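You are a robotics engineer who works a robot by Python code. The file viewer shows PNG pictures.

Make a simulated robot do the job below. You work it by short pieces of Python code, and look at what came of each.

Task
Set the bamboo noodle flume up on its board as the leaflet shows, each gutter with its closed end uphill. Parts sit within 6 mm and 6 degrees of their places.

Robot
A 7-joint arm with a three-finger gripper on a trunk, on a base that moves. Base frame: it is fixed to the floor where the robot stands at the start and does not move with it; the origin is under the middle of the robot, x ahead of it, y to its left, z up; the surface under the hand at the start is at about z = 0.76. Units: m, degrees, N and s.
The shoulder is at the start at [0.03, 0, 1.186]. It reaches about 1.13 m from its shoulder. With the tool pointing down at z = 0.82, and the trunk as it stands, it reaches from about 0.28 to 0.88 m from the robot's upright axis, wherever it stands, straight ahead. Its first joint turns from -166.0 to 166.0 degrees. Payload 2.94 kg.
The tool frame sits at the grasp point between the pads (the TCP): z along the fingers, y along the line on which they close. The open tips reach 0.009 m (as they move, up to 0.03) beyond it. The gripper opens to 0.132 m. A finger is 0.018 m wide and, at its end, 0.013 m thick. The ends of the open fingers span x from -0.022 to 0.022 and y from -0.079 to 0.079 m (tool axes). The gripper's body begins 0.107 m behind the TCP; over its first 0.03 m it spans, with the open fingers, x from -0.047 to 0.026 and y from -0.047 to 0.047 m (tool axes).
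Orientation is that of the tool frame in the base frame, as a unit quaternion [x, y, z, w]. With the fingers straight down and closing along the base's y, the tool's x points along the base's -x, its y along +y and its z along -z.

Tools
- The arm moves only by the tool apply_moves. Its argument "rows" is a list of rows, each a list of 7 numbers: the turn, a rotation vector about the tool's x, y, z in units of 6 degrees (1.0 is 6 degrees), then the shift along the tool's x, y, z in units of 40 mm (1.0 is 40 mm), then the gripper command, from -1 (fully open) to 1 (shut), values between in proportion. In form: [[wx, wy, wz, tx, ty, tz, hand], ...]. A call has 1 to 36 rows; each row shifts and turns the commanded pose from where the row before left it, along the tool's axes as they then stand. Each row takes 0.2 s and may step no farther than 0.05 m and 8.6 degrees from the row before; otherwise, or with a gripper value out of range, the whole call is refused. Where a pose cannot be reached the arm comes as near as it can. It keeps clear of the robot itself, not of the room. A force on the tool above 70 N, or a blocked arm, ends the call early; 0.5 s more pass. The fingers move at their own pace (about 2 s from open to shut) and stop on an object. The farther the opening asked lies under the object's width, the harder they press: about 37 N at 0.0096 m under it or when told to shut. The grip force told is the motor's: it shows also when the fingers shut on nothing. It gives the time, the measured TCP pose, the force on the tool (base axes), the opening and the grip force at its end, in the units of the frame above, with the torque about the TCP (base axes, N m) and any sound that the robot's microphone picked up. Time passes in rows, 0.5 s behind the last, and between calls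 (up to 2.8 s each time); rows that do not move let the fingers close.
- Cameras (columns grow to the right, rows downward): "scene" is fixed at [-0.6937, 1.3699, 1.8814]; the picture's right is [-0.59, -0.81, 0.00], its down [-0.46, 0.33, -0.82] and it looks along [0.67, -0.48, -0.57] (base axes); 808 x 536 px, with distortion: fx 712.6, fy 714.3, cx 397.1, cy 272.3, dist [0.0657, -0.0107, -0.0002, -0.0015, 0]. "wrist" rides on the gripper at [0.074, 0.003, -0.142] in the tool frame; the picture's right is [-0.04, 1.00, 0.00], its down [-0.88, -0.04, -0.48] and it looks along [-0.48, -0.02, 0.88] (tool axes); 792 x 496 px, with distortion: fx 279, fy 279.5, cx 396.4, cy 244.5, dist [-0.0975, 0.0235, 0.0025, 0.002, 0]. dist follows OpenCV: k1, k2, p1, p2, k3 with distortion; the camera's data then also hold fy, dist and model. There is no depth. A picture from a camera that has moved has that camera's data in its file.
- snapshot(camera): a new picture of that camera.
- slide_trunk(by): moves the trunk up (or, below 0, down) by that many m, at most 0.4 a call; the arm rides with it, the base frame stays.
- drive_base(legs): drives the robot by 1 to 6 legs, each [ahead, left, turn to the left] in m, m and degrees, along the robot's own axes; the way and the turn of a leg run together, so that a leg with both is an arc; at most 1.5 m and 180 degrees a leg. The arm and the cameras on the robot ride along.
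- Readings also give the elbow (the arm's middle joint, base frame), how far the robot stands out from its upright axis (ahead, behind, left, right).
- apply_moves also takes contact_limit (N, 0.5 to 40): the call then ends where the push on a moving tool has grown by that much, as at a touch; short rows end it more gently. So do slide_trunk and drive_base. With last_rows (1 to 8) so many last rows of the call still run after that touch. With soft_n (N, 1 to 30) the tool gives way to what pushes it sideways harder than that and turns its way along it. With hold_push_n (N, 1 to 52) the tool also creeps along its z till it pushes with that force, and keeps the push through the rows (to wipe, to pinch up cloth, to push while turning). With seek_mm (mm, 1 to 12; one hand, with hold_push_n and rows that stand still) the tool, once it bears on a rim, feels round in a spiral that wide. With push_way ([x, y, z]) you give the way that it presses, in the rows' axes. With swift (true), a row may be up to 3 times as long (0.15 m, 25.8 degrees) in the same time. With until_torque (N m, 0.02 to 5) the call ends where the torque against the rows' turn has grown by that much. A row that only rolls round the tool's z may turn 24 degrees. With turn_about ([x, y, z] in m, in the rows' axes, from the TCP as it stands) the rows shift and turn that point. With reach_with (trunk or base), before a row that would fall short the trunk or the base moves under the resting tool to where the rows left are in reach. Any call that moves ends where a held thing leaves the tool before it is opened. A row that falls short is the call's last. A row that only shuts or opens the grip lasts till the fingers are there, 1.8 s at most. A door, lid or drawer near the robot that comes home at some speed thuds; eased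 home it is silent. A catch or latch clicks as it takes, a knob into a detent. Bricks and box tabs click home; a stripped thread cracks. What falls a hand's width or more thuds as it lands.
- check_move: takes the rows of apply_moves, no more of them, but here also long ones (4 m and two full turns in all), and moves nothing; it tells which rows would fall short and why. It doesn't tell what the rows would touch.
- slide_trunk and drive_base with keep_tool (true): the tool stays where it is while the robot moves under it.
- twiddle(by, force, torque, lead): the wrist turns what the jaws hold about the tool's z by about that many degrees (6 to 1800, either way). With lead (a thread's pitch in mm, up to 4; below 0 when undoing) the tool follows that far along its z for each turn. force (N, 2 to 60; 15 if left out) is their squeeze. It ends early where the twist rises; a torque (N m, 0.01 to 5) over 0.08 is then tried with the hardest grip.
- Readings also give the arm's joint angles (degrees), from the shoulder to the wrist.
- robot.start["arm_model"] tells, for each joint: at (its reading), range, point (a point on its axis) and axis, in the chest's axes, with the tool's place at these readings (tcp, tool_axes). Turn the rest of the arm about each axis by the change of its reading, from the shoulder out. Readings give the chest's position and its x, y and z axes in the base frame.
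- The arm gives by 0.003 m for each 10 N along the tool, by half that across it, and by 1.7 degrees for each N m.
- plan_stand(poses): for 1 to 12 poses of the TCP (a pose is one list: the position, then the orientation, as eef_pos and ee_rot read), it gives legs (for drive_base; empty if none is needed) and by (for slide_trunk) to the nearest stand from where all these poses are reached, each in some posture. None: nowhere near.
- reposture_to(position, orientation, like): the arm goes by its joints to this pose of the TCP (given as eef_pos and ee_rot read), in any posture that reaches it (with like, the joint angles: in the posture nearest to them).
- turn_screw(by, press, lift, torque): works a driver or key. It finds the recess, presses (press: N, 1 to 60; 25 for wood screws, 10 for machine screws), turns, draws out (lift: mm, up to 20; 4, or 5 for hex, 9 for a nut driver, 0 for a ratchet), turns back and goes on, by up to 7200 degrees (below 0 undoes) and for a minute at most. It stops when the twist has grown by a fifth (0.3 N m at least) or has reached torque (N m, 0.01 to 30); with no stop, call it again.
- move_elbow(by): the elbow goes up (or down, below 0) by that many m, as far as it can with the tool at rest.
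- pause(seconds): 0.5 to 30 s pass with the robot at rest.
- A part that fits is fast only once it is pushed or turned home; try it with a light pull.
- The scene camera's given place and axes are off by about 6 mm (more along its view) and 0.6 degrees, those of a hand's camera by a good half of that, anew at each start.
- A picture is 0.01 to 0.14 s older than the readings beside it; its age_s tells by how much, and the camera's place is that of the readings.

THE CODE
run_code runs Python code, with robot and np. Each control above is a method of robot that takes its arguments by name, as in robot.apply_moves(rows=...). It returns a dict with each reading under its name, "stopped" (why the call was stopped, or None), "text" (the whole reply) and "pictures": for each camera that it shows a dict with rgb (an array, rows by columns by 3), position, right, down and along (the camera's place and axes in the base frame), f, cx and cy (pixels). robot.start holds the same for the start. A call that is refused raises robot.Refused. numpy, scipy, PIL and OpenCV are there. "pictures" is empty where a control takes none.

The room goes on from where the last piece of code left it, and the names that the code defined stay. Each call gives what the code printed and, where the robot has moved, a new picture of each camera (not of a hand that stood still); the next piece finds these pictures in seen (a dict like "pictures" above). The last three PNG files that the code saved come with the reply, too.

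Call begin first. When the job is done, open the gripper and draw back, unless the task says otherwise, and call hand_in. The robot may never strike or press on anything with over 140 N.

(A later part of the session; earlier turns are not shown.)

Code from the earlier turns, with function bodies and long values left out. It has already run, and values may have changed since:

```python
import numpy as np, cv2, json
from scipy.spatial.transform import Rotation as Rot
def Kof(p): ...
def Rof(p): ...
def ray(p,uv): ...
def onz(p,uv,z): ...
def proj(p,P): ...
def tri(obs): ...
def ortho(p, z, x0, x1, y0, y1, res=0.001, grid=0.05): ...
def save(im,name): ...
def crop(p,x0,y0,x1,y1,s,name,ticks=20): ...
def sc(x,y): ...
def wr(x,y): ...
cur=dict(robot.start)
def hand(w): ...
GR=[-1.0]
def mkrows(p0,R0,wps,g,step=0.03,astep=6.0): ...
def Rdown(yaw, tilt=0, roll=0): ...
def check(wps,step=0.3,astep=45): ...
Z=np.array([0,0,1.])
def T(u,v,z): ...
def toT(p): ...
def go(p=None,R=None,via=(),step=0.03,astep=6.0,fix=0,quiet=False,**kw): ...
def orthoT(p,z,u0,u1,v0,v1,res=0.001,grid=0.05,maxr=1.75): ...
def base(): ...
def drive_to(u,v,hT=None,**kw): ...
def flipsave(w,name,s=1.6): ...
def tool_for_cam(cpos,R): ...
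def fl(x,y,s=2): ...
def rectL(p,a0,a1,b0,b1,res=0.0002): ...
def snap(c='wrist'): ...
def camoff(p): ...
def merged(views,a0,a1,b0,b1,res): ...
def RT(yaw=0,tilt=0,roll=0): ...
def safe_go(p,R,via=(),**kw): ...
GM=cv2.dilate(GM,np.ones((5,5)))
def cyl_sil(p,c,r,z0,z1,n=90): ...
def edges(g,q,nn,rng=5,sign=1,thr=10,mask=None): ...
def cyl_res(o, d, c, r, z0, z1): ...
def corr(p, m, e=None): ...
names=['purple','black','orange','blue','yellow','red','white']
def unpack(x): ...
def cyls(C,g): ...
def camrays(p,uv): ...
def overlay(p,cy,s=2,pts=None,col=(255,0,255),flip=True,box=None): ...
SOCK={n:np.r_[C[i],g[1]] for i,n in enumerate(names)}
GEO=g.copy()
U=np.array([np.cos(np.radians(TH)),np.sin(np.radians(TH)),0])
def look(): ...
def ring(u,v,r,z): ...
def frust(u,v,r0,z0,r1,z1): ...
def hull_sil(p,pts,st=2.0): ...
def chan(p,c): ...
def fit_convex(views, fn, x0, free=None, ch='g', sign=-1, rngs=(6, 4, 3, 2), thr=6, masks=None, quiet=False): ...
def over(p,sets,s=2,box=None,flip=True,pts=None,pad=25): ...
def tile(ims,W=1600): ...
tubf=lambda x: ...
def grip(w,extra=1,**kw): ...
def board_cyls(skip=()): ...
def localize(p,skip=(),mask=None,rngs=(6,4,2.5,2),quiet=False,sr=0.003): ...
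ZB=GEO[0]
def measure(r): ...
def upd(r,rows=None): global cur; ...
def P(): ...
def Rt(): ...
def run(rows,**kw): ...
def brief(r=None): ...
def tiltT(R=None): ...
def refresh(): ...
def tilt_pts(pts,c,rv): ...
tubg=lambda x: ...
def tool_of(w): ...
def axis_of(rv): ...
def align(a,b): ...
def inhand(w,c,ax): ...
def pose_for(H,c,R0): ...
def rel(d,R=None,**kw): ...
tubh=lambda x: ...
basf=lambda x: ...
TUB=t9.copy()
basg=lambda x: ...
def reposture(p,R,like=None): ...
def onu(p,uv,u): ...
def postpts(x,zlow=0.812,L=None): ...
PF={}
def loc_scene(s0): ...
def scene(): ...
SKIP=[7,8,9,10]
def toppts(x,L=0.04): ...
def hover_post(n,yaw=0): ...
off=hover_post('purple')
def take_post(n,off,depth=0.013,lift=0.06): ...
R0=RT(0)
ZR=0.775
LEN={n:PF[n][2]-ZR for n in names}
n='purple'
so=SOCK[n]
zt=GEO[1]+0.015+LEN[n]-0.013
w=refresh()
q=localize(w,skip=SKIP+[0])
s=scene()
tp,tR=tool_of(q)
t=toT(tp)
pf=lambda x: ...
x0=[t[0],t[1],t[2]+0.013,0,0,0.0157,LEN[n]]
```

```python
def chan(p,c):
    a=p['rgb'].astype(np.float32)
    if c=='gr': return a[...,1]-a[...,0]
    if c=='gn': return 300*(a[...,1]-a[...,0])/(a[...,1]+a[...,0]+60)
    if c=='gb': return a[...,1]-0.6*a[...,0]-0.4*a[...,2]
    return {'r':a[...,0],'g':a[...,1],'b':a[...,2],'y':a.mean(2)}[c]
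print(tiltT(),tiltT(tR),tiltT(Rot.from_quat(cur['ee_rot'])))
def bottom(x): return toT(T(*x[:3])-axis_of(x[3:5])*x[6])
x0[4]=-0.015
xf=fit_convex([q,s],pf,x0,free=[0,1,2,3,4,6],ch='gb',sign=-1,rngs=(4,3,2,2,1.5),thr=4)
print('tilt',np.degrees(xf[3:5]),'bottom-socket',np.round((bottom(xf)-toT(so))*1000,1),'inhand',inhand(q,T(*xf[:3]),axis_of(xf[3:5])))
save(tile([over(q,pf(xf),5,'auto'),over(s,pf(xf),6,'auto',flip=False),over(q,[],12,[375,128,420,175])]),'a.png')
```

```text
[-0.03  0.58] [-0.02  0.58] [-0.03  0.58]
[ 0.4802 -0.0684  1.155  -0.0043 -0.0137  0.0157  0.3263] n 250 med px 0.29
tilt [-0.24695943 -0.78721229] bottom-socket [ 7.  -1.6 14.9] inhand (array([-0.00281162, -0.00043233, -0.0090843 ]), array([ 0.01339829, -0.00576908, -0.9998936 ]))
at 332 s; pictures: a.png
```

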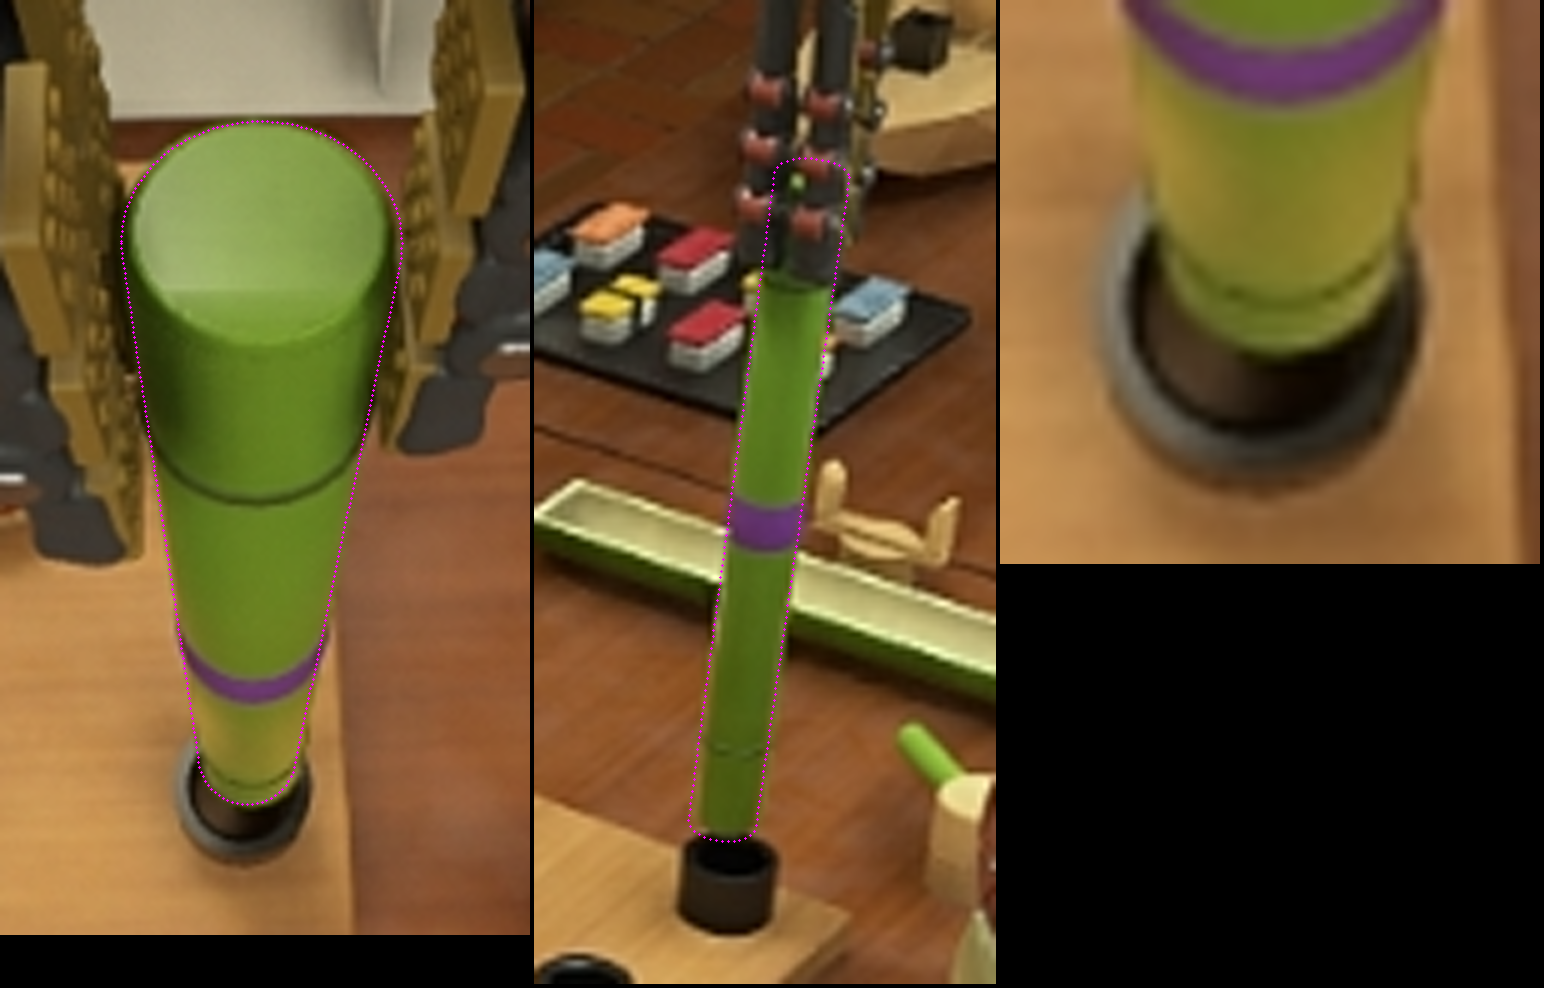

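```python
def post_meas(n,H,L,freeL=False,use_scene=True,show=None):
    w=refresh(); q=localize(w,skip=SKIP+[names.index(n)],quiet=True); vs=[q]
    if use_scene: vs.append(scene())
    tp,tR=tool_of(q); c=toT(tp+tR.apply(H[0])); a=toT(tR.apply(H[1]))
    x0=[c[0],c[1],c[2],-a[1],a[0],0.0157,L]
    x=fit_convex(vs,pf,x0,free=[0,1,2,3,4]+([6] if freeL else []),ch='gb',sign=-1,rngs=(3,2,2,1.5),thr=4,quiet=True)
    b=bottom(x)-toT(SOCK[n]); H2=inhand(q,T(*x[:3]),axis_of(x[3:5]))
    print('tilt',np.round(np.degrees(x[3:5]),2),'foot-socket mm',np.round(b*1000,1),'L %.4f'%x[6],'inhand',np.round(H2[0]*1000,1),np.round(np.degrees(H2[1][:2]),2))
    if show:
        c=proj(q,T(*bottom(x)))[0].astype(int)
        save(tile([over(q,pf(x),4,'auto')]+([over(vs[1],pf(x),5,'auto',flip=False)] if use_scene else [])+[over(q,pf(x),10,[c[0]-32,c[1]-32,c[0]+32,c[1]+32])]),show)
    return x,b,H2
def post_correct(x,b,dz,rot=True):
    foot=T(*bottom(x)); a=axis_of(x[3:5])
    dR=align(a,Z) if rot else Rot.identity()
    p=P(); pn=foot+dR.apply(p-foot)-T(b[0],b[1],0)+[0,0,dz]
    return go(pn,dR*Rt(),step=0.005,quiet=True)
H=inhand(q,T(*xf[:3]),axis_of(xf[3:5])); L=xf[6]
post_correct(xf,bottom(xf)-toT(so),-0.005)
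x,b,H=post_meas(n,H,L,freeL=True)
post_correct(x,b,0.005-b[2],rot=False)
x,b,H=post_meas(n,H,L,show='a.png')
```

```text
tilt [0.13 0.05] foot-socket mm [-0.3  1.5 13.7] L 0.3227 inhand [-2.9 -0.4 -9.1] [ 0.66 -0.32]
tilt [0.05 0.28] foot-socket mm [-0.9  0.8  0.7] L 0.3263 inhand [-3.5 -0.4 -8.3] [ 0.51 -0.28]
at 335 s; pictures: scene, wrist, a.png
```

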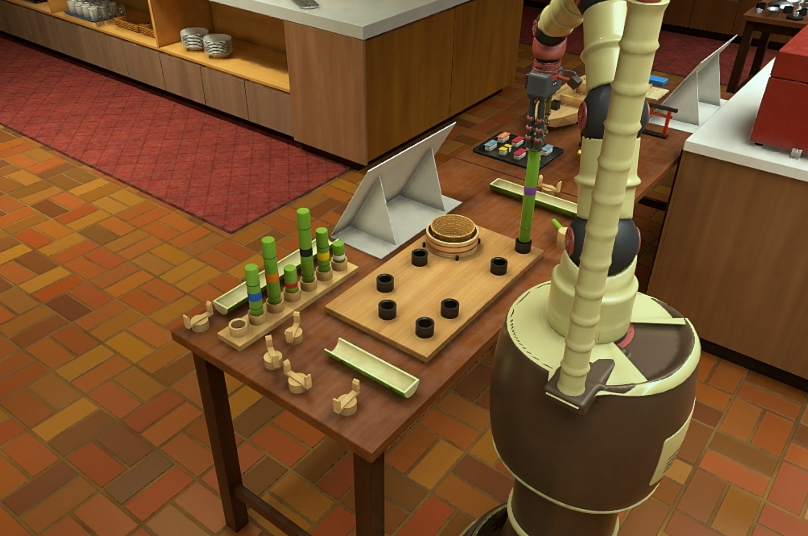

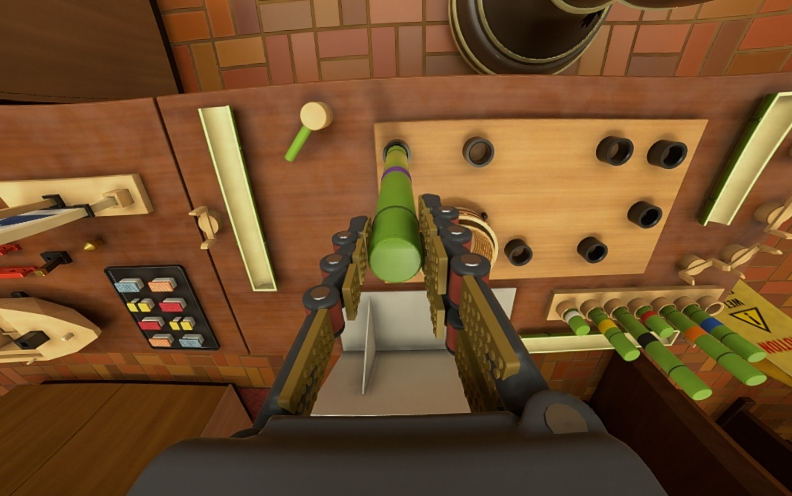

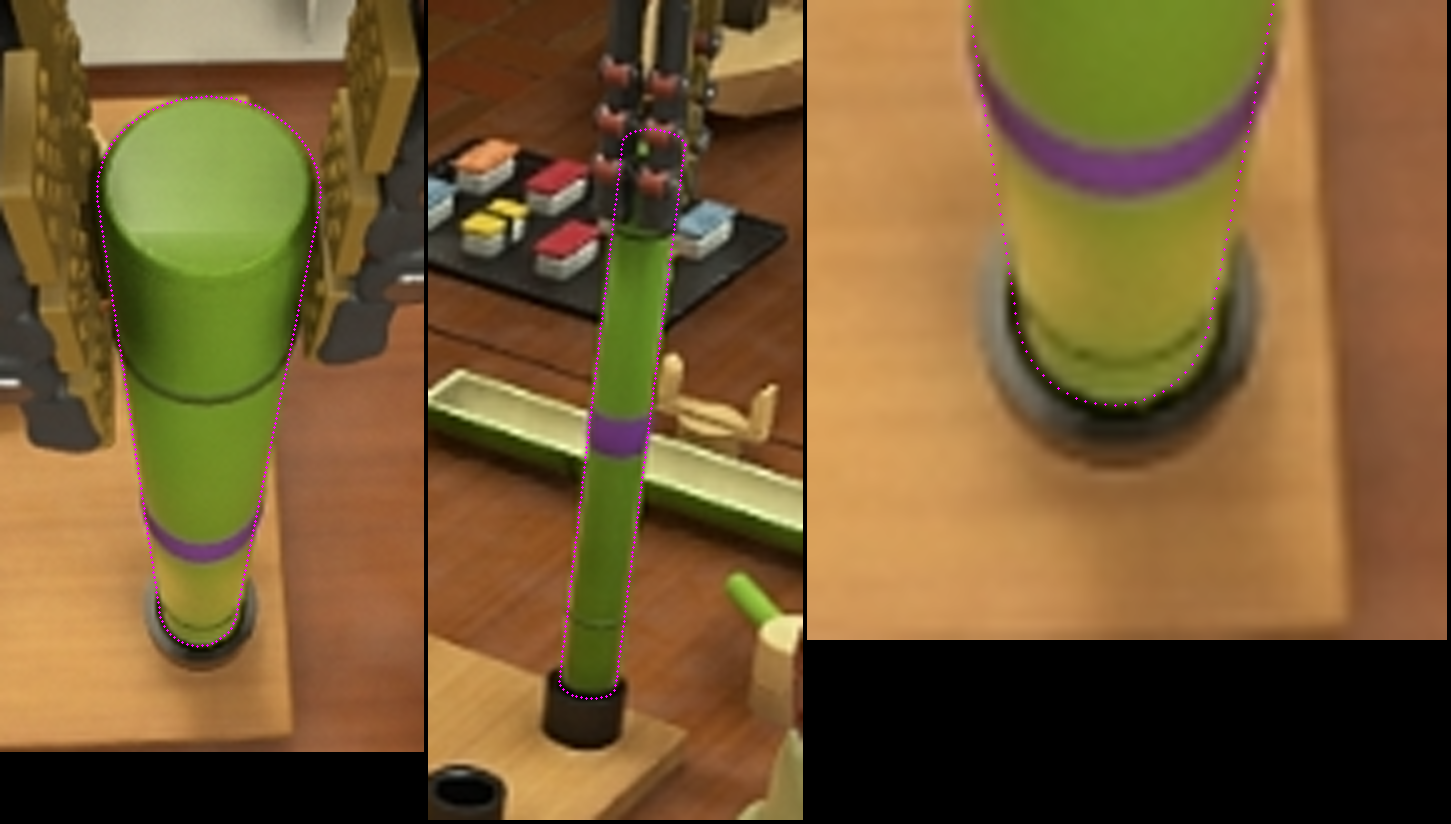

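```python
post_correct(x,b*0.6,0,rot=False)
z0=P()[2]
r=rel([0,0,-0.042],step=0.002,contact_limit=6)
print('went down mm',(z0-P()[2])*1000)
x,b,H=post_meas(n,H,L,show='a.png')
```

```text
STOPPED stopped in row 21: the force on the tool changed by as much as was asked; the commanded pose now lies on the row's line, as far along as the tool got
T [ 0.4745 -0.0692  1.0993] F [-0.9 -0.8  0.1] tq [ 0.01 -0.04 -0.05] w 0.0315 gf 30.4 J [51.2, 18.7, 16.3, 88.2, -0.7, 56.9, -51.2]
   err mm 8.9 deg 0.13
went down mm 33.14391278764428
tilt [-0.03  0.05] foot-socket mm [  0.9  -0.5 -34.5] L 0.3263 inhand [-4.5 -0.2 -6.8] [ 0.58 -0.07]
at 340 s; pictures: scene, wrist, a.png
```

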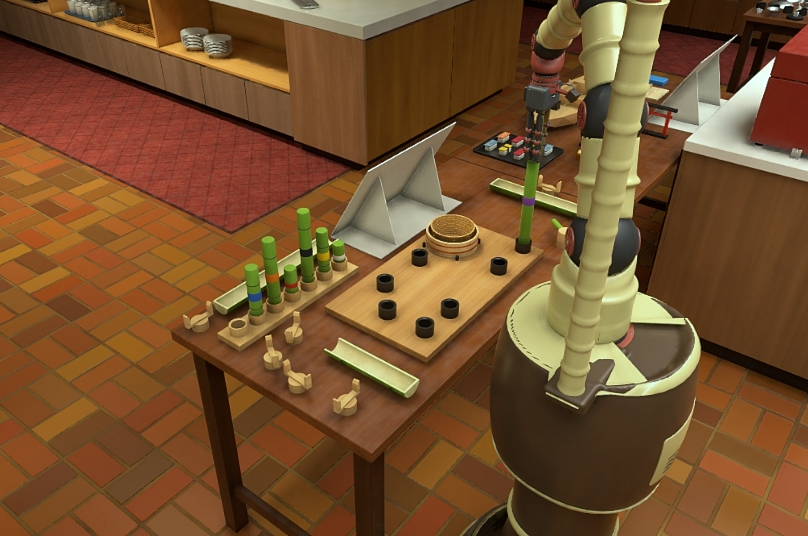

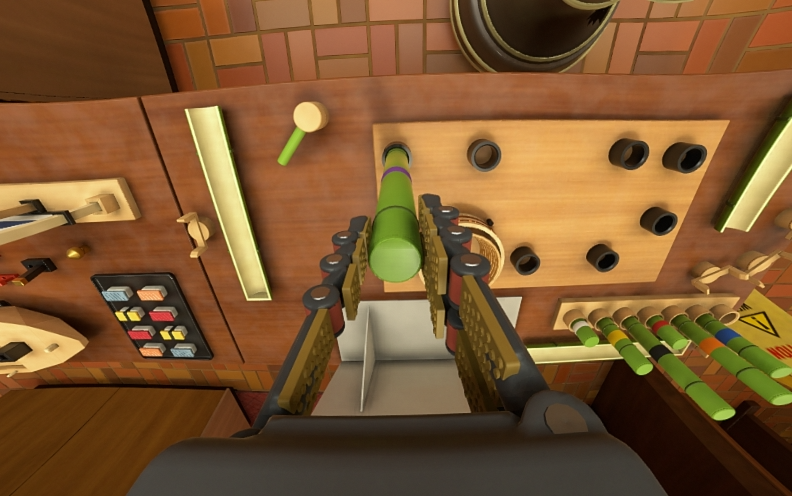

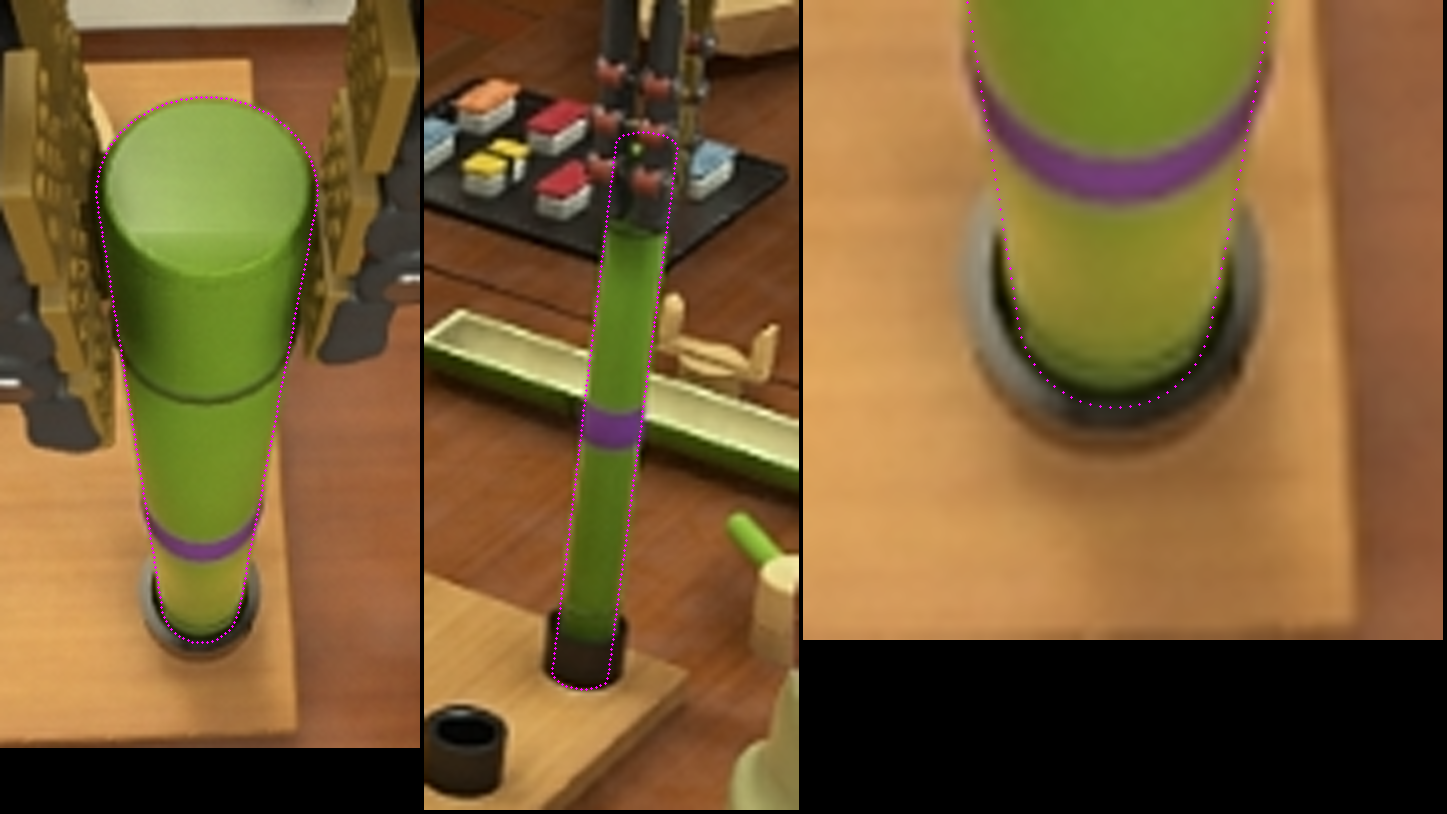

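```python
STAND={}
def release_post(n):
    top=P()[2]+0.013
    grip(0.05,2)
    r=rel([0,0,0.06],step=0.008,quiet=True)
    grip(0.132,1)
    w=refresh(); q=localize(w,skip=SKIP+[names.index(n)],quiet=True); s=scene()
    c=toT(SOCK[n])
    x=fit_convex([q,s],lambda x:[postpts(x,zlow=0.818)],[c[0],c[1],top,0,0,0.0157],free=[0,1,2,3,4],ch='gb',sign=-1,rngs=(4,3,2,1.5),thr=4,quiet=True)
    print(n,'top-socket mm',np.round((x[:2]-c[:2])*1000,1),'z %.4f'%x[2],'tilt',np.round(np.degrees(x[3:5]),2))
    STAND[n]=x; SKIP.append(names.index(n))
    save(tile([over(q,[postpts(x,zlow=0.818)],4,'auto'),over(s,[postpts(x,zlow=0.818)],5,'auto',flip=False)]),'b.png')
release_post('purple')
ZR=0.778
go(T(0.56,0.15,1.17),RT(0),quiet=True)
off=hover_post('black')
```

```text
purple top-socket mm [-0.6  0.1] z 1.1063 tilt [0.05 0.06]
T [0.7814 0.4329 1.0667] F [ 0.4 -0.5  0.4] tq [-0.01  0.    0.02] w 0.1316 gf 0.1 J [-2.5, 30.0, 15.3, 74.9, -0.2, 59.7, 2.6]
   err mm 4.9 deg 0.39
[0.8358 0.4321 1.016  0.     0.     0.0153] n 185 med px 0.40
[0.8362 0.4345 1.016  0.     0.     0.0153] n 106 med px 0.25
offset [-1.6 -0.1  0. ] tool [0.8375 0.4334 1.0563]
at 354 s; pictures: scene, wrist, b.png, a.png
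```

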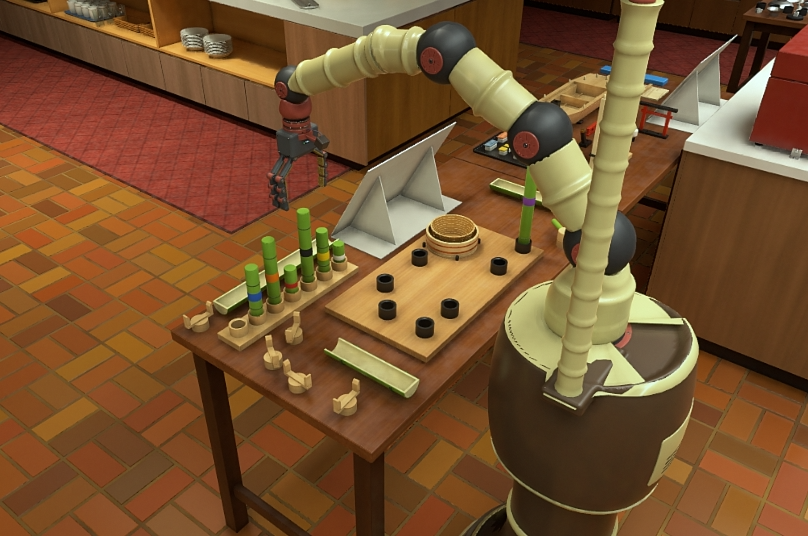

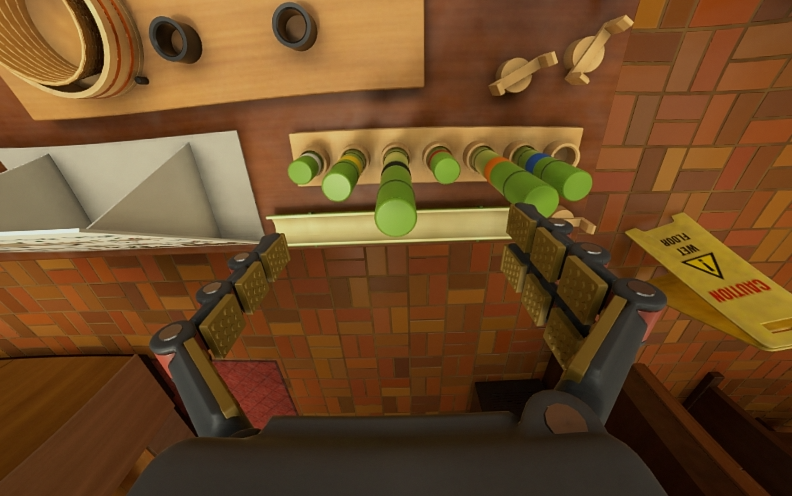

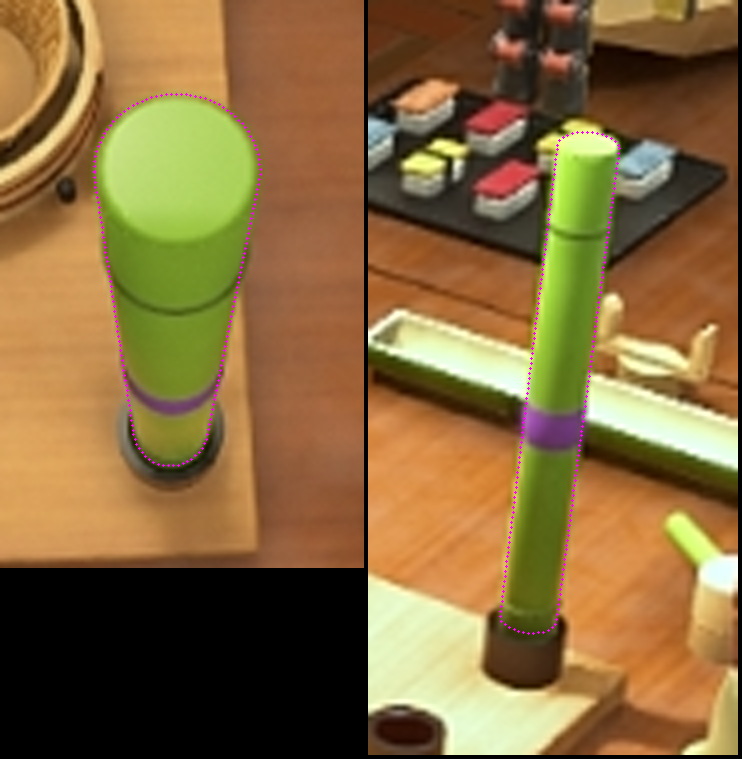

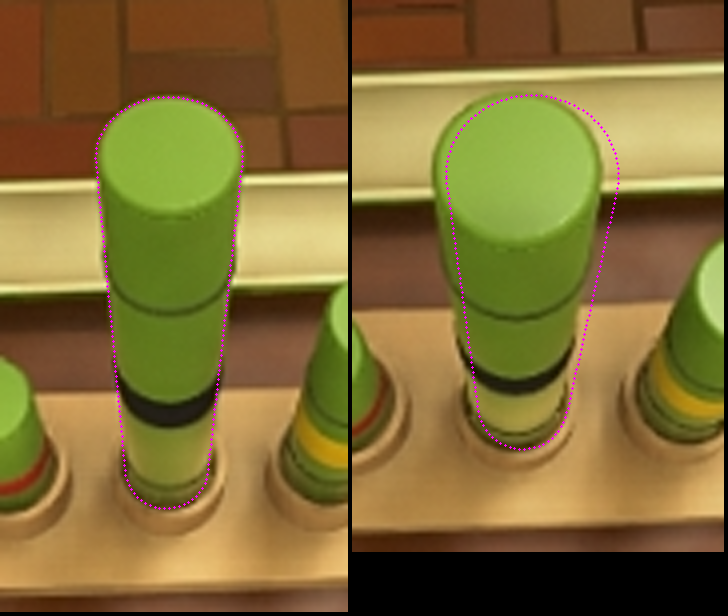

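```python
RP=0.0154
TOPZ={'black':1.0115,'orange':0.9885,'blue':0.943,'yellow':0.9265,'red':0.874,'white':0.856}
def post_meas(n,H,L,freeL=False,use_scene=True,show=None):
    w=refresh(); q=localize(w,skip=SKIP+[names.index(n)],quiet=True); vs=[q]
    if use_scene: vs.append(scene())
    tp,tR=tool_of(q); c=toT(tp+tR.apply(H[0])); a=toT(tR.apply(H[1]))
    x0=[c[0],c[1],c[2],-a[1],a[0],RP,L]
    x=fit_convex(vs,pf,x0,free=[0,1,3,4]+([6] if freeL else []),ch='gb',sign=-1,rngs=(4,3,2,2,1.5),thr=4,quiet=True)
    b=bottom(x)-toT(SOCK[n]); H2=inhand(q,T(*x[:3]),axis_of(x[3:5]))
    print('tilt',np.round(np.degrees(x[3:5]),2),'foot-socket mm',np.round(b*1000,1),'L %.4f'%x[6],'inhand',np.round(H2[0]*1000,1),np.round(np.degrees(H2[1][:2]),2))
    if show:
        c=proj(q,T(*bottom(x)))[0].astype(int)
        save(tile([over(q,pf(x),4,'auto')]+([over(vs[1],pf(x),5,'auto',flip=False)] if use_scene else [])+[over(q,pf(x),6,[c[0]-48,c[1]-48,c[0]+48,c[1]+48])]),show)
    return x,b,H2
def hover_post(n,yaw=0):
    x=PF[n].copy(); x[0]=0.838; x[2]=TOPZ[n]; x[5]=RP
    zh=x[2]+0.04
    if np.linalg.norm(P()-T(x[0],x[1],zh))>0.02:
        zs=max(P()[2],1.06)
        safe_go(T(x[0],x[1],zh),RT(yaw),via=[(np.r_[P()[:2],zs],Rt()),(T(x[0]-0.05,x[1],zs),RT(yaw))],fix=1,quiet=True)
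    b=refresh()
    xb=fit_convex([b],lambda x:[postpts(x)],x,free=[0,1],ch='gb',sign=-1,rngs=(8,5,3,2),thr=4)
    off=T(xb[0],xb[1],0)-tool_of(b)[0]; off[2]=0; print('offset',np.round(toT(off)*1000,1),'tool',np.round(toT(P()),4))
    save(over(b,[postpts(xb)],4,'auto'),'c.png')
    PF[n]=xb
    assert np.linalg.norm(off)<0.006
    return off
def carry_post(n,via,clear=0.88,use_scene=True):
    L=TOPZ[n]-ZR; dep=0.013
    zc=clear+L-dep; so=SOCK[n]
    vv=[(np.r_[P()[:2],zc],RT(0))]+[(T(a,b,zc),RT(0)) for a,b in via]+[(np.r_[so[:2],zc],RT(0))]
    safe_go(np.r_[so[:2],GEO[1]+0.014+L-dep],RT(0),via=vv,step=0.025,quiet=True)
    H=(np.array([-0.0005,-0.0003,-dep]),np.array([0,0,-1.]))
    x,b,H=post_meas(n,H,L,use_scene=use_scene)
    post_correct(x,b,0.008-b[2])
    x,b,H=post_meas(n,H,L,use_scene=use_scene)
    post_correct(x,b,0.003-b[2],rot=False)
    x,b,H=post_meas(n,H,L,use_scene=use_scene,show='a.png')
    return x,b,H,L
n='black'
off=hover_post(n); take_post(n,off)
x,b,H,L=carry_post(n,[(0.70,0.42),(0.55,0.2)])
```

```text
[0.8384 0.4346 1.0115 0.     0.     0.0154] n 104 med px 0.30
offset [0.6 0.  0. ] tool [0.8375 0.4337 1.0565]
T [0.8373 0.4336 0.9984] F [-0.1 -1.1  0. ] tq [ 0.03 -0.04  0.01] w 0.0313 gf 30.6 J [-2.3, 41.4, 14.5, 65.0, 0.0, 58.7, 2.2]
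T [0.837  0.4332 1.0338] F [ 0.5  0.7 -0.8] tq [-0.05 -0.    0.  ] w 0.0313 gf 30.9 J [-2.2, 39.9, 13.2, 64.5, 0.0, 62.0, 2.2]
   err mm 0.6 deg 0.03
T [0.8366 0.4327 1.059 ] F [-0.2  0.2 -0.8] tq [ 0.02 -0.03 -0.04] w 0.0313 gf 30.2 J [-2.2, 38.8, 12.3, 64.2, 0.0, 64.2, 2.1]
   err mm 0.7 deg 0.02
T [0.4806 0.0658 1.0458] F [ 0.5  0.  -0.9] tq [-0.   -0.01 -0.03] w 0.0313 gf 30.3 J [41.6, 7.7, 25.9, 101.2, 0.2, 45.3, -42.4]
   err mm 3.9 deg 0.54
tilt [ 0.11 -0.07] foot-socket mm [ 3.5 -0.6 11.9] L 0.2335 inhand [  0.    0.4 -13. ] [0.3  0.24]
tilt [0.16 0.07] foot-socket mm [0.1 1.4 7.6] L 0.2335 inhand [  0.    0.4 -13. ] [0.22 0.25]
tilt [0.15 0.02] foot-socket mm [-0.1  0.3  3.4] L 0.2335 inhand [  0.    0.4 -13. ] [0.22 0.28]
at 373 s; pictures: scene, wrist, c.png, a.png
```

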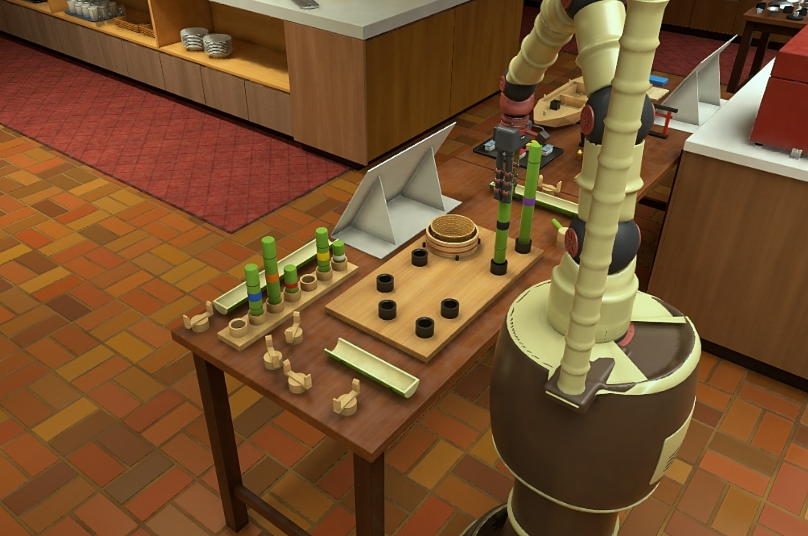

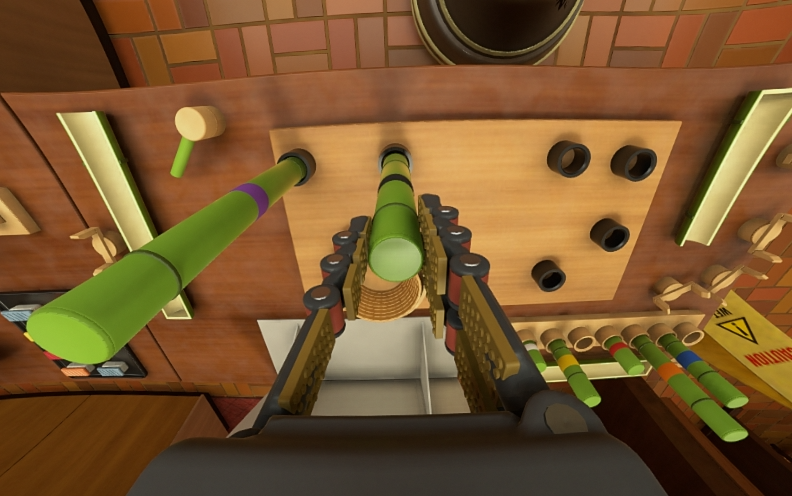

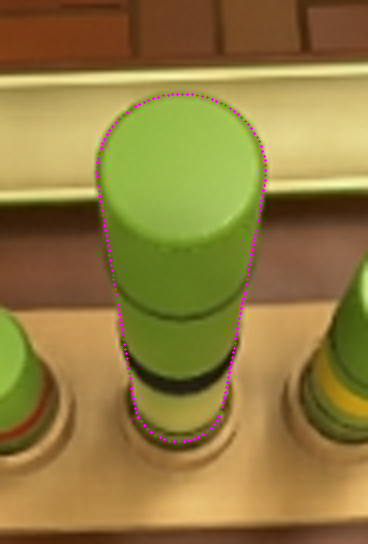

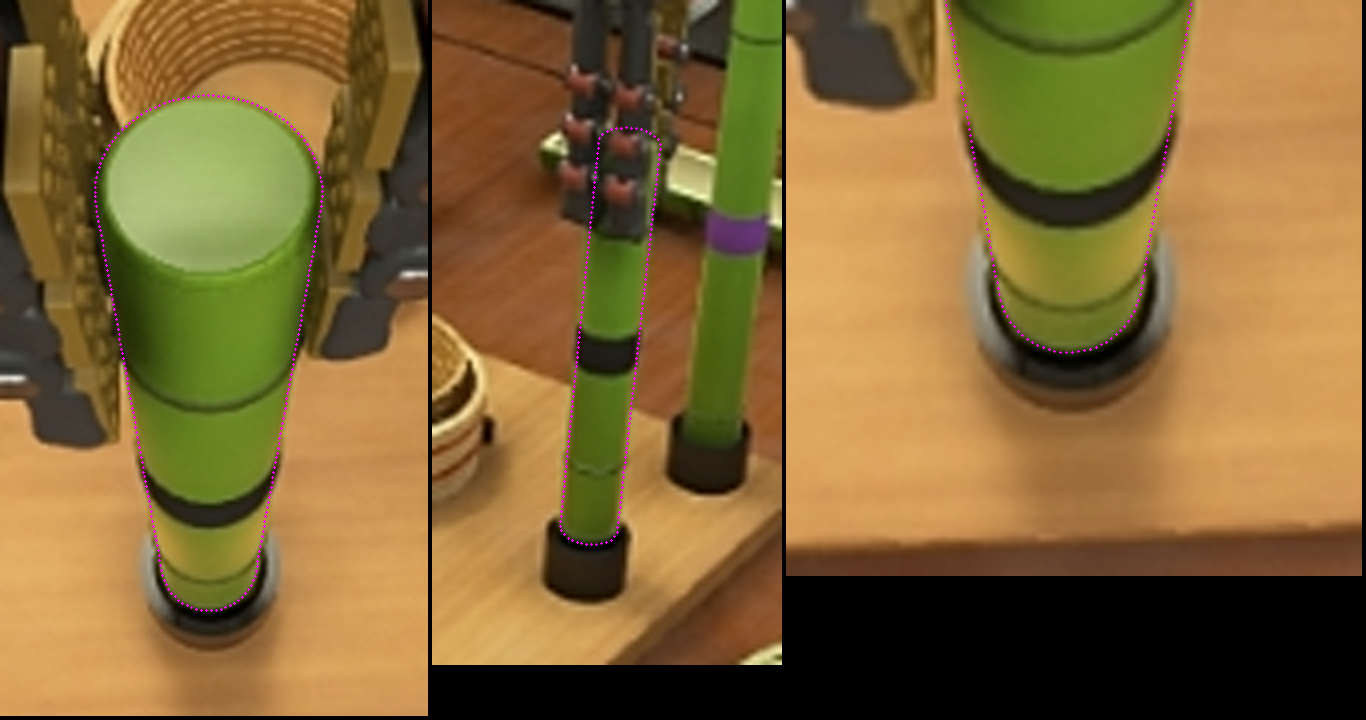

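```python
def insert_post(n,x,b):
    if np.linalg.norm(b[:2])>0.0005: post_correct(x,b*0.7,0,rot=False)
    z0=P()[2]
    r=rel([0,0,-(b[2]+0.037)],step=0.002,contact_limit=6)
    dn=z0-P()[2]; print('went down mm %.1f; foot under rim %.1f'%(dn*1000,(dn-b[2])*1000))
    assert r['stopped'] and dn-b[2]>0.0265, 'not home'
def release_post(n,wide=True):
    top=P()[2]+0.013
    grip(0.05,2)
    r=rel([0,0,0.06],step=0.008,quiet=True)
    if wide: grip(0.132,1)
    w=refresh(); q=localize(w,skip=SKIP+[names.index(n)],quiet=True); s=scene()
    c=toT(SOCK[n])
    x=fit_convex([q,s],lambda x:[postpts(x,zlow=0.818)],[c[0],c[1],top,0,0,RP],free=[0,1,2,3,4],ch='gb',sign=-1,rngs=(4,3,2,1.5),thr=4,quiet=True)
    print(n,'top-socket mm',np.round((x[:2]-c[:2])*1000,1),'z %.4f (by touch %.4f)'%(x[2],top),'tilt',np.round(np.degrees(x[3:5]),2))
    STAND[n]=x; SKIP.append(names.index(n))
    save(tile([over(q,[postpts(x,zlow=0.818)],4,'auto'),over(s,[postpts(x,zlow=0.818)],5,'auto',flip=False)]),'b.png')
insert_post(n,x,b); release_post(n)
n='orange'
off=hover_post(n); take_post(n,off)
x,b,H,L=carry_post(n,[(0.70,0.53)])
```

```text
STOPPED stopped in row 21: the force on the tool changed by as much as was asked; the commanded pose now lies on the row's line, as far along as the tool got
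T [0.4781 0.0649 1.0048] F [-0.2  0.8 -0.8] tq [-0.01 -0.04  0.04] w 0.0313 gf 30.5 J [41.9, 9.9, 28.4, 101.6, 0.3, 40.3, -42.7]
   err mm 7.8 deg 0.09
went down mm 32.7; foot under rim 29.2
black top-socket mm [0.3 0.3] z 1.0151 (by touch 1.0178) tilt [0.08 0.73]
[0.8384 0.5535 0.9885 0.     0.     0.0154] n 102 med px 0.23
offset [-0.6  1.9  0. ] tool [0.8385 0.5515 1.028 ]
T [0.839  0.5521 0.9757] F [-0.2  0.5  1. ] tq [-0.03 -0.    0.  ] w 0.0309 gf 29.0 J [-11.2, 44.1, 16.1, 60.2, 0.3, 59.0, 11.1]
T [0.8385 0.552  1.0112] F [-0.1  0.7 -0.3] tq [-0.03 -0.01 -0.02] w 0.0309 gf 28.9 J [-11.2, 42.1, 14.9, 60.4, 0.3, 61.9, 11.1]
   err mm 0.7 deg 0.16
T [0.8385 0.5519 1.0362] F [ 0.2 -0.7 -1.1] tq [0.01 0.02 0.01] w 0.0309 gf 29.0 J [-11.2, 41.2, 14.0, 59.9, 0.3, 64.3, 11.1]
   err mm 0.1 deg 0.08
tilt [-0.19 -0.54] foot-socket mm [ 1.6 -1.9 12.5] L 0.2105 inhand [  1.5   0.3 -13. ] [0.74 0.18]
tilt [ 0.08 -0.4 ] foot-socket mm [ 1.9 -0.2  7.6] L 0.2105 inhand [  1.5   0.4 -13. ] [0.74 0.17]
tilt [ 0.26 -0.23] foot-socket mm [-0.7  0.9  3.1] L 0.2105 inhand [  1.5   0.3 -13. ] [0.74 0.18]
at 406 s; pictures: scene, wrist, b.png, c.png, a.png
```

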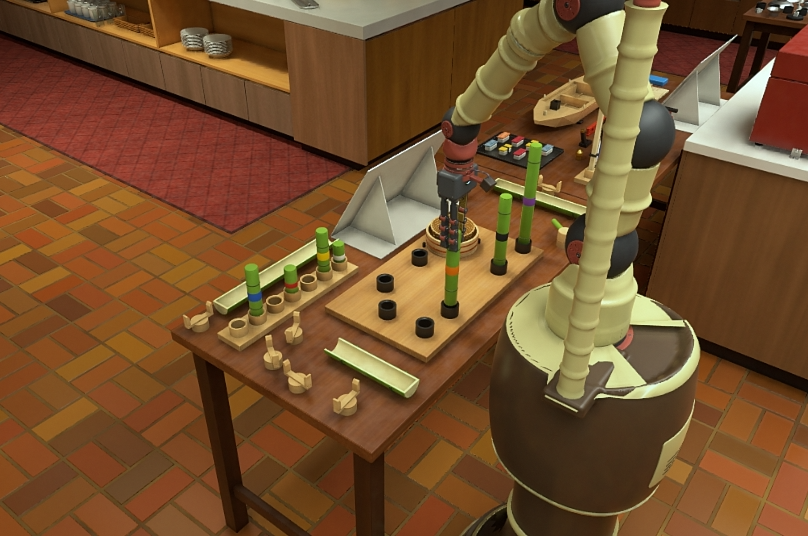

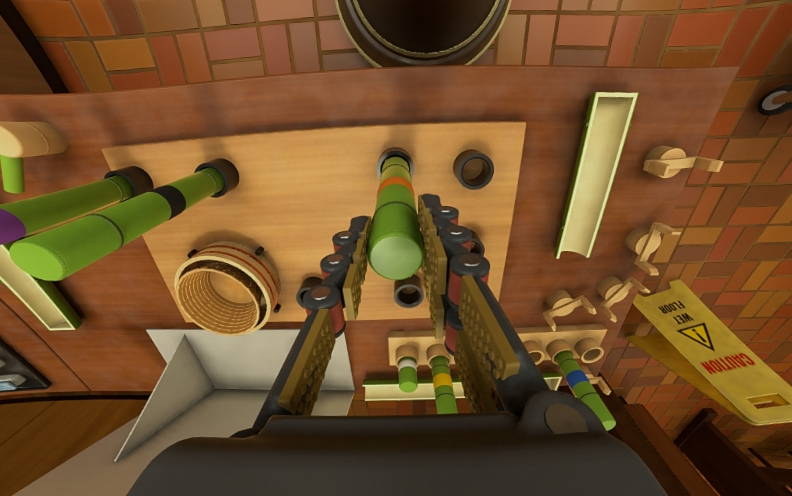

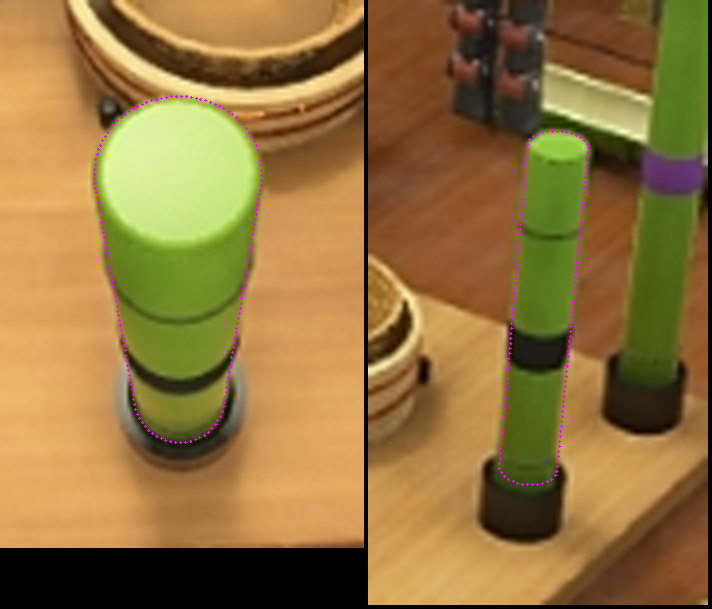

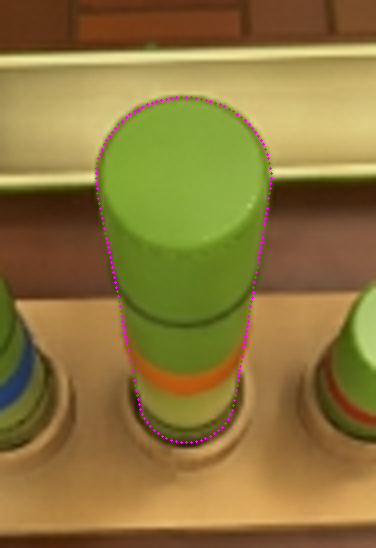

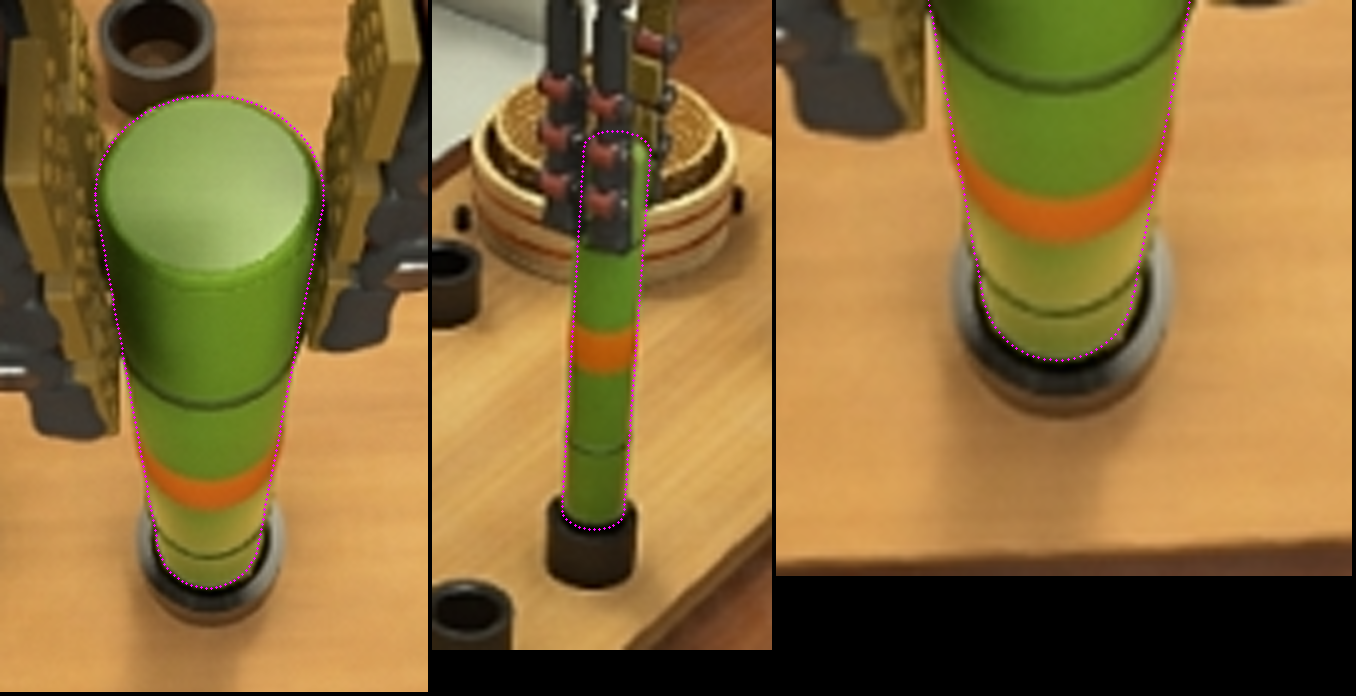

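```python
GM2=np.zeros((496,792),np.uint8)
cv2.fillPoly(GM2,[np.array([(100,496),(130,470),(170,436),(235,428),(275,295),(300,250),(335,212),(365,210),(425,188),(462,192),(500,235),(522,265),(565,390),(600,405),(612,425),(660,470),(690,496)],np.int32)],1)
OCC={'tub':frust(TUB[0],TUB[1],0.076,ZB,0.076,0.85)}
def occ_mask(p,extra=(),base=None,skipn=()):
    mk=(GM if p.get('w',0)>0.125 else GM2 if p.get('w',0)<0.065 else GM|GM2).copy() if base is None else base.copy()
    if p['rgb'].shape[0]!=496: mk=np.zeros(p['rgb'].shape[:2],np.uint8)
    m2=np.zeros_like(mk)
    for pts in [v for k,v in OCC.items() if k not in skipn]+list(extra):
        c=(pts-p['position'])@Rof(p).T
        ok=(c[:,2]>0.02)&(np.hypot(c[:,0],c[:,1])<2.2*c[:,2])
        if ok.sum()<3: continue
        uv=proj(p,pts[ok]); cv2.fillConvexPoly(m2,cv2.convexHull(np.round(uv).astype(np.int32)),1)
    return mk|cv2.dilate(m2,np.ones((5,5)))
def longpts(u,v,r,z0,z1): return np.vstack([ring(u,v,r,z)[::6] for z in np.linspace(z0,z1,12)])
def loc(w,extra=(),quiet=True): return localize(w,skip=(7,8,9,10),mask=occ_mask(w,extra),quiet=quiet,rngs=(5,3,2.5,2))
for k in STAND: OCC[k]=longpts(*toT(SOCK[k])[:2],0.017,GEO[1],STAND[k][2])
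def post_meas(n,H,L,freeL=False,use_scene=True,show=None):
    w=refresh(); tp,tR=tool_of(w); t=toT(tp)
    q=loc(w,[longpts(t[0],t[1],0.019,t[2]+0.013-L,t[2]+0.013)]); vs=[q]
    if use_scene: vs.append(scene())
    tp,tR=tool_of(q); c=toT(tp+tR.apply(H[0])); a=toT(tR.apply(H[1]))
    x0=[c[0],c[1],c[2],-a[1],a[0],RP,L]
    x=fit_convex(vs,pf,x0,free=[0,1,3,4]+([6] if freeL else []),ch='gb',sign=-1,rngs=(4,3,2,2,1.5),thr=4,quiet=True)
    b=bottom(x)-toT(SOCK[n]); H2=inhand(q,T(*x[:3]),axis_of(x[3:5]))
    print('tilt',np.round(np.degrees(x[3:5]),2),'foot-socket mm',np.round(b*1000,1),'L %.4f'%x[6],'inhand',np.round(H2[0]*1000,1),np.round(np.degrees(H2[1][:2]),2))
    if show:
        c=proj(q,T(*bottom(x)))[0].astype(int)
        save(tile([over(q,pf(x),4,'auto')]+([over(vs[1],pf(x),5,'auto',flip=False)] if use_scene else [])+[over(q,pf(x)+[frust(*toT(SOCK[n])[:2],0.0228,ZB,0.0228,GEO[1])],5,[c[0]-55,c[1]-55,c[0]+55,c[1]+55])]),show)
    return x,b,H2
def release_post(n):
    top=P()[2]+0.013
    grip(0.05,2)
    r=rel([0,0,0.06],step=0.008,quiet=True)
    c=toT(SOCK[n]); OCC[n]=longpts(c[0],c[1],0.017,GEO[1],top)
    w=refresh(); q=loc(w); s=scene()
    x=fit_convex([q,s],lambda x:[postpts(x,zlow=0.818)],[c[0],c[1],top,0,0,RP],free=[0,1,2],ch='gb',sign=-1,rngs=(4,3,2,1.5),thr=4,quiet=True)
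    print(n,'top-socket mm',np.round((x[:2]-c[:2])*1000,1),'z %.4f (by touch %.4f)'%(x[2],top))
    STAND[n]=x
    save(tile([over(q,[postpts(x,zlow=0.818)],4,'auto'),over(s,[postpts(x,zlow=0.818)],5,'auto',flip=False)]),'b.png')
insert_post(n,x,b); release_post(n)
n='blue'
off=hover_post(n); take_post(n,off)
x,b,H,L=carry_post(n,[(0.70,0.58),(0.52,0.44)])
```

```text
STOPPED stopped in row 21: the force on the tool changed by as much as was asked; the commanded pose now lies on the row's line, as far along as the tool got
T [0.4785 0.3035 0.9797] F [-0.8  1.4  1.8] tq [0.01 0.03 0.02] w 0.0309 gf 28.7 J [15.2, -3.9, 35.7, 116.0, 0.5, 32.7, -16.1]
   err mm 5.0 deg 0.21
went down mm 35.4; foot under rim 32.2
orange top-socket mm [-1.6  0.2] z 0.9922 (by touch 0.9927)
[0.8388 0.6133 0.943  0.     0.     0.0154] n 98 med px 0.21
offset [-0.4 -0.5  0. ] tool [0.8386 0.6131 0.9829]
T [0.8379 0.6126 0.9294] F [-0.4  0.7 -1.1] tq [ 0.02 -0.03 -0.02] w 0.0312 gf 30.8 J [-15.7, 48.3, 17.4, 56.5, -0.1, 57.1, 15.9]
T [0.8377 0.6126 0.9647] F [-0.3  0.3 -0.3] tq [-0.04  0.02 -0.01] w 0.0312 gf 31.2 J [-15.8, 46.2, 16.5, 56.9, -0.1, 59.6, 15.9]
   err mm 0.4 deg 0.16
T [0.8375 0.6126 0.9893] F [-0.5  0.1 -1.1] tq [ 0.03  0.02 -0.02] w 0.0312 gf 31.3 J [-15.8, 45.1, 15.7, 56.8, -0.1, 61.7, 16.0]
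   err mm 0.4 deg 0.07
tilt [-0.   -0.79] foot-socket mm [ 3.6  0.1 14.5] L 0.1650 inhand [  0.4   0.2 -13. ] [ 1.02 -0.03]
tilt [ 0.   -0.12] foot-socket mm [ 1.1 -0.1  8.4] L 0.1650 inhand [  0.4   0.2 -13. ] [ 1.02 -0.03]
tilt [-0.05 -0.11] foot-socket mm [ 0.3 -0.2  2.6] L 0.1650 inhand [  0.4   0.2 -13. ] [ 1.02 -0.03]
at 438 s; pictures: scene, wrist, b.png, c.png, a.png
```

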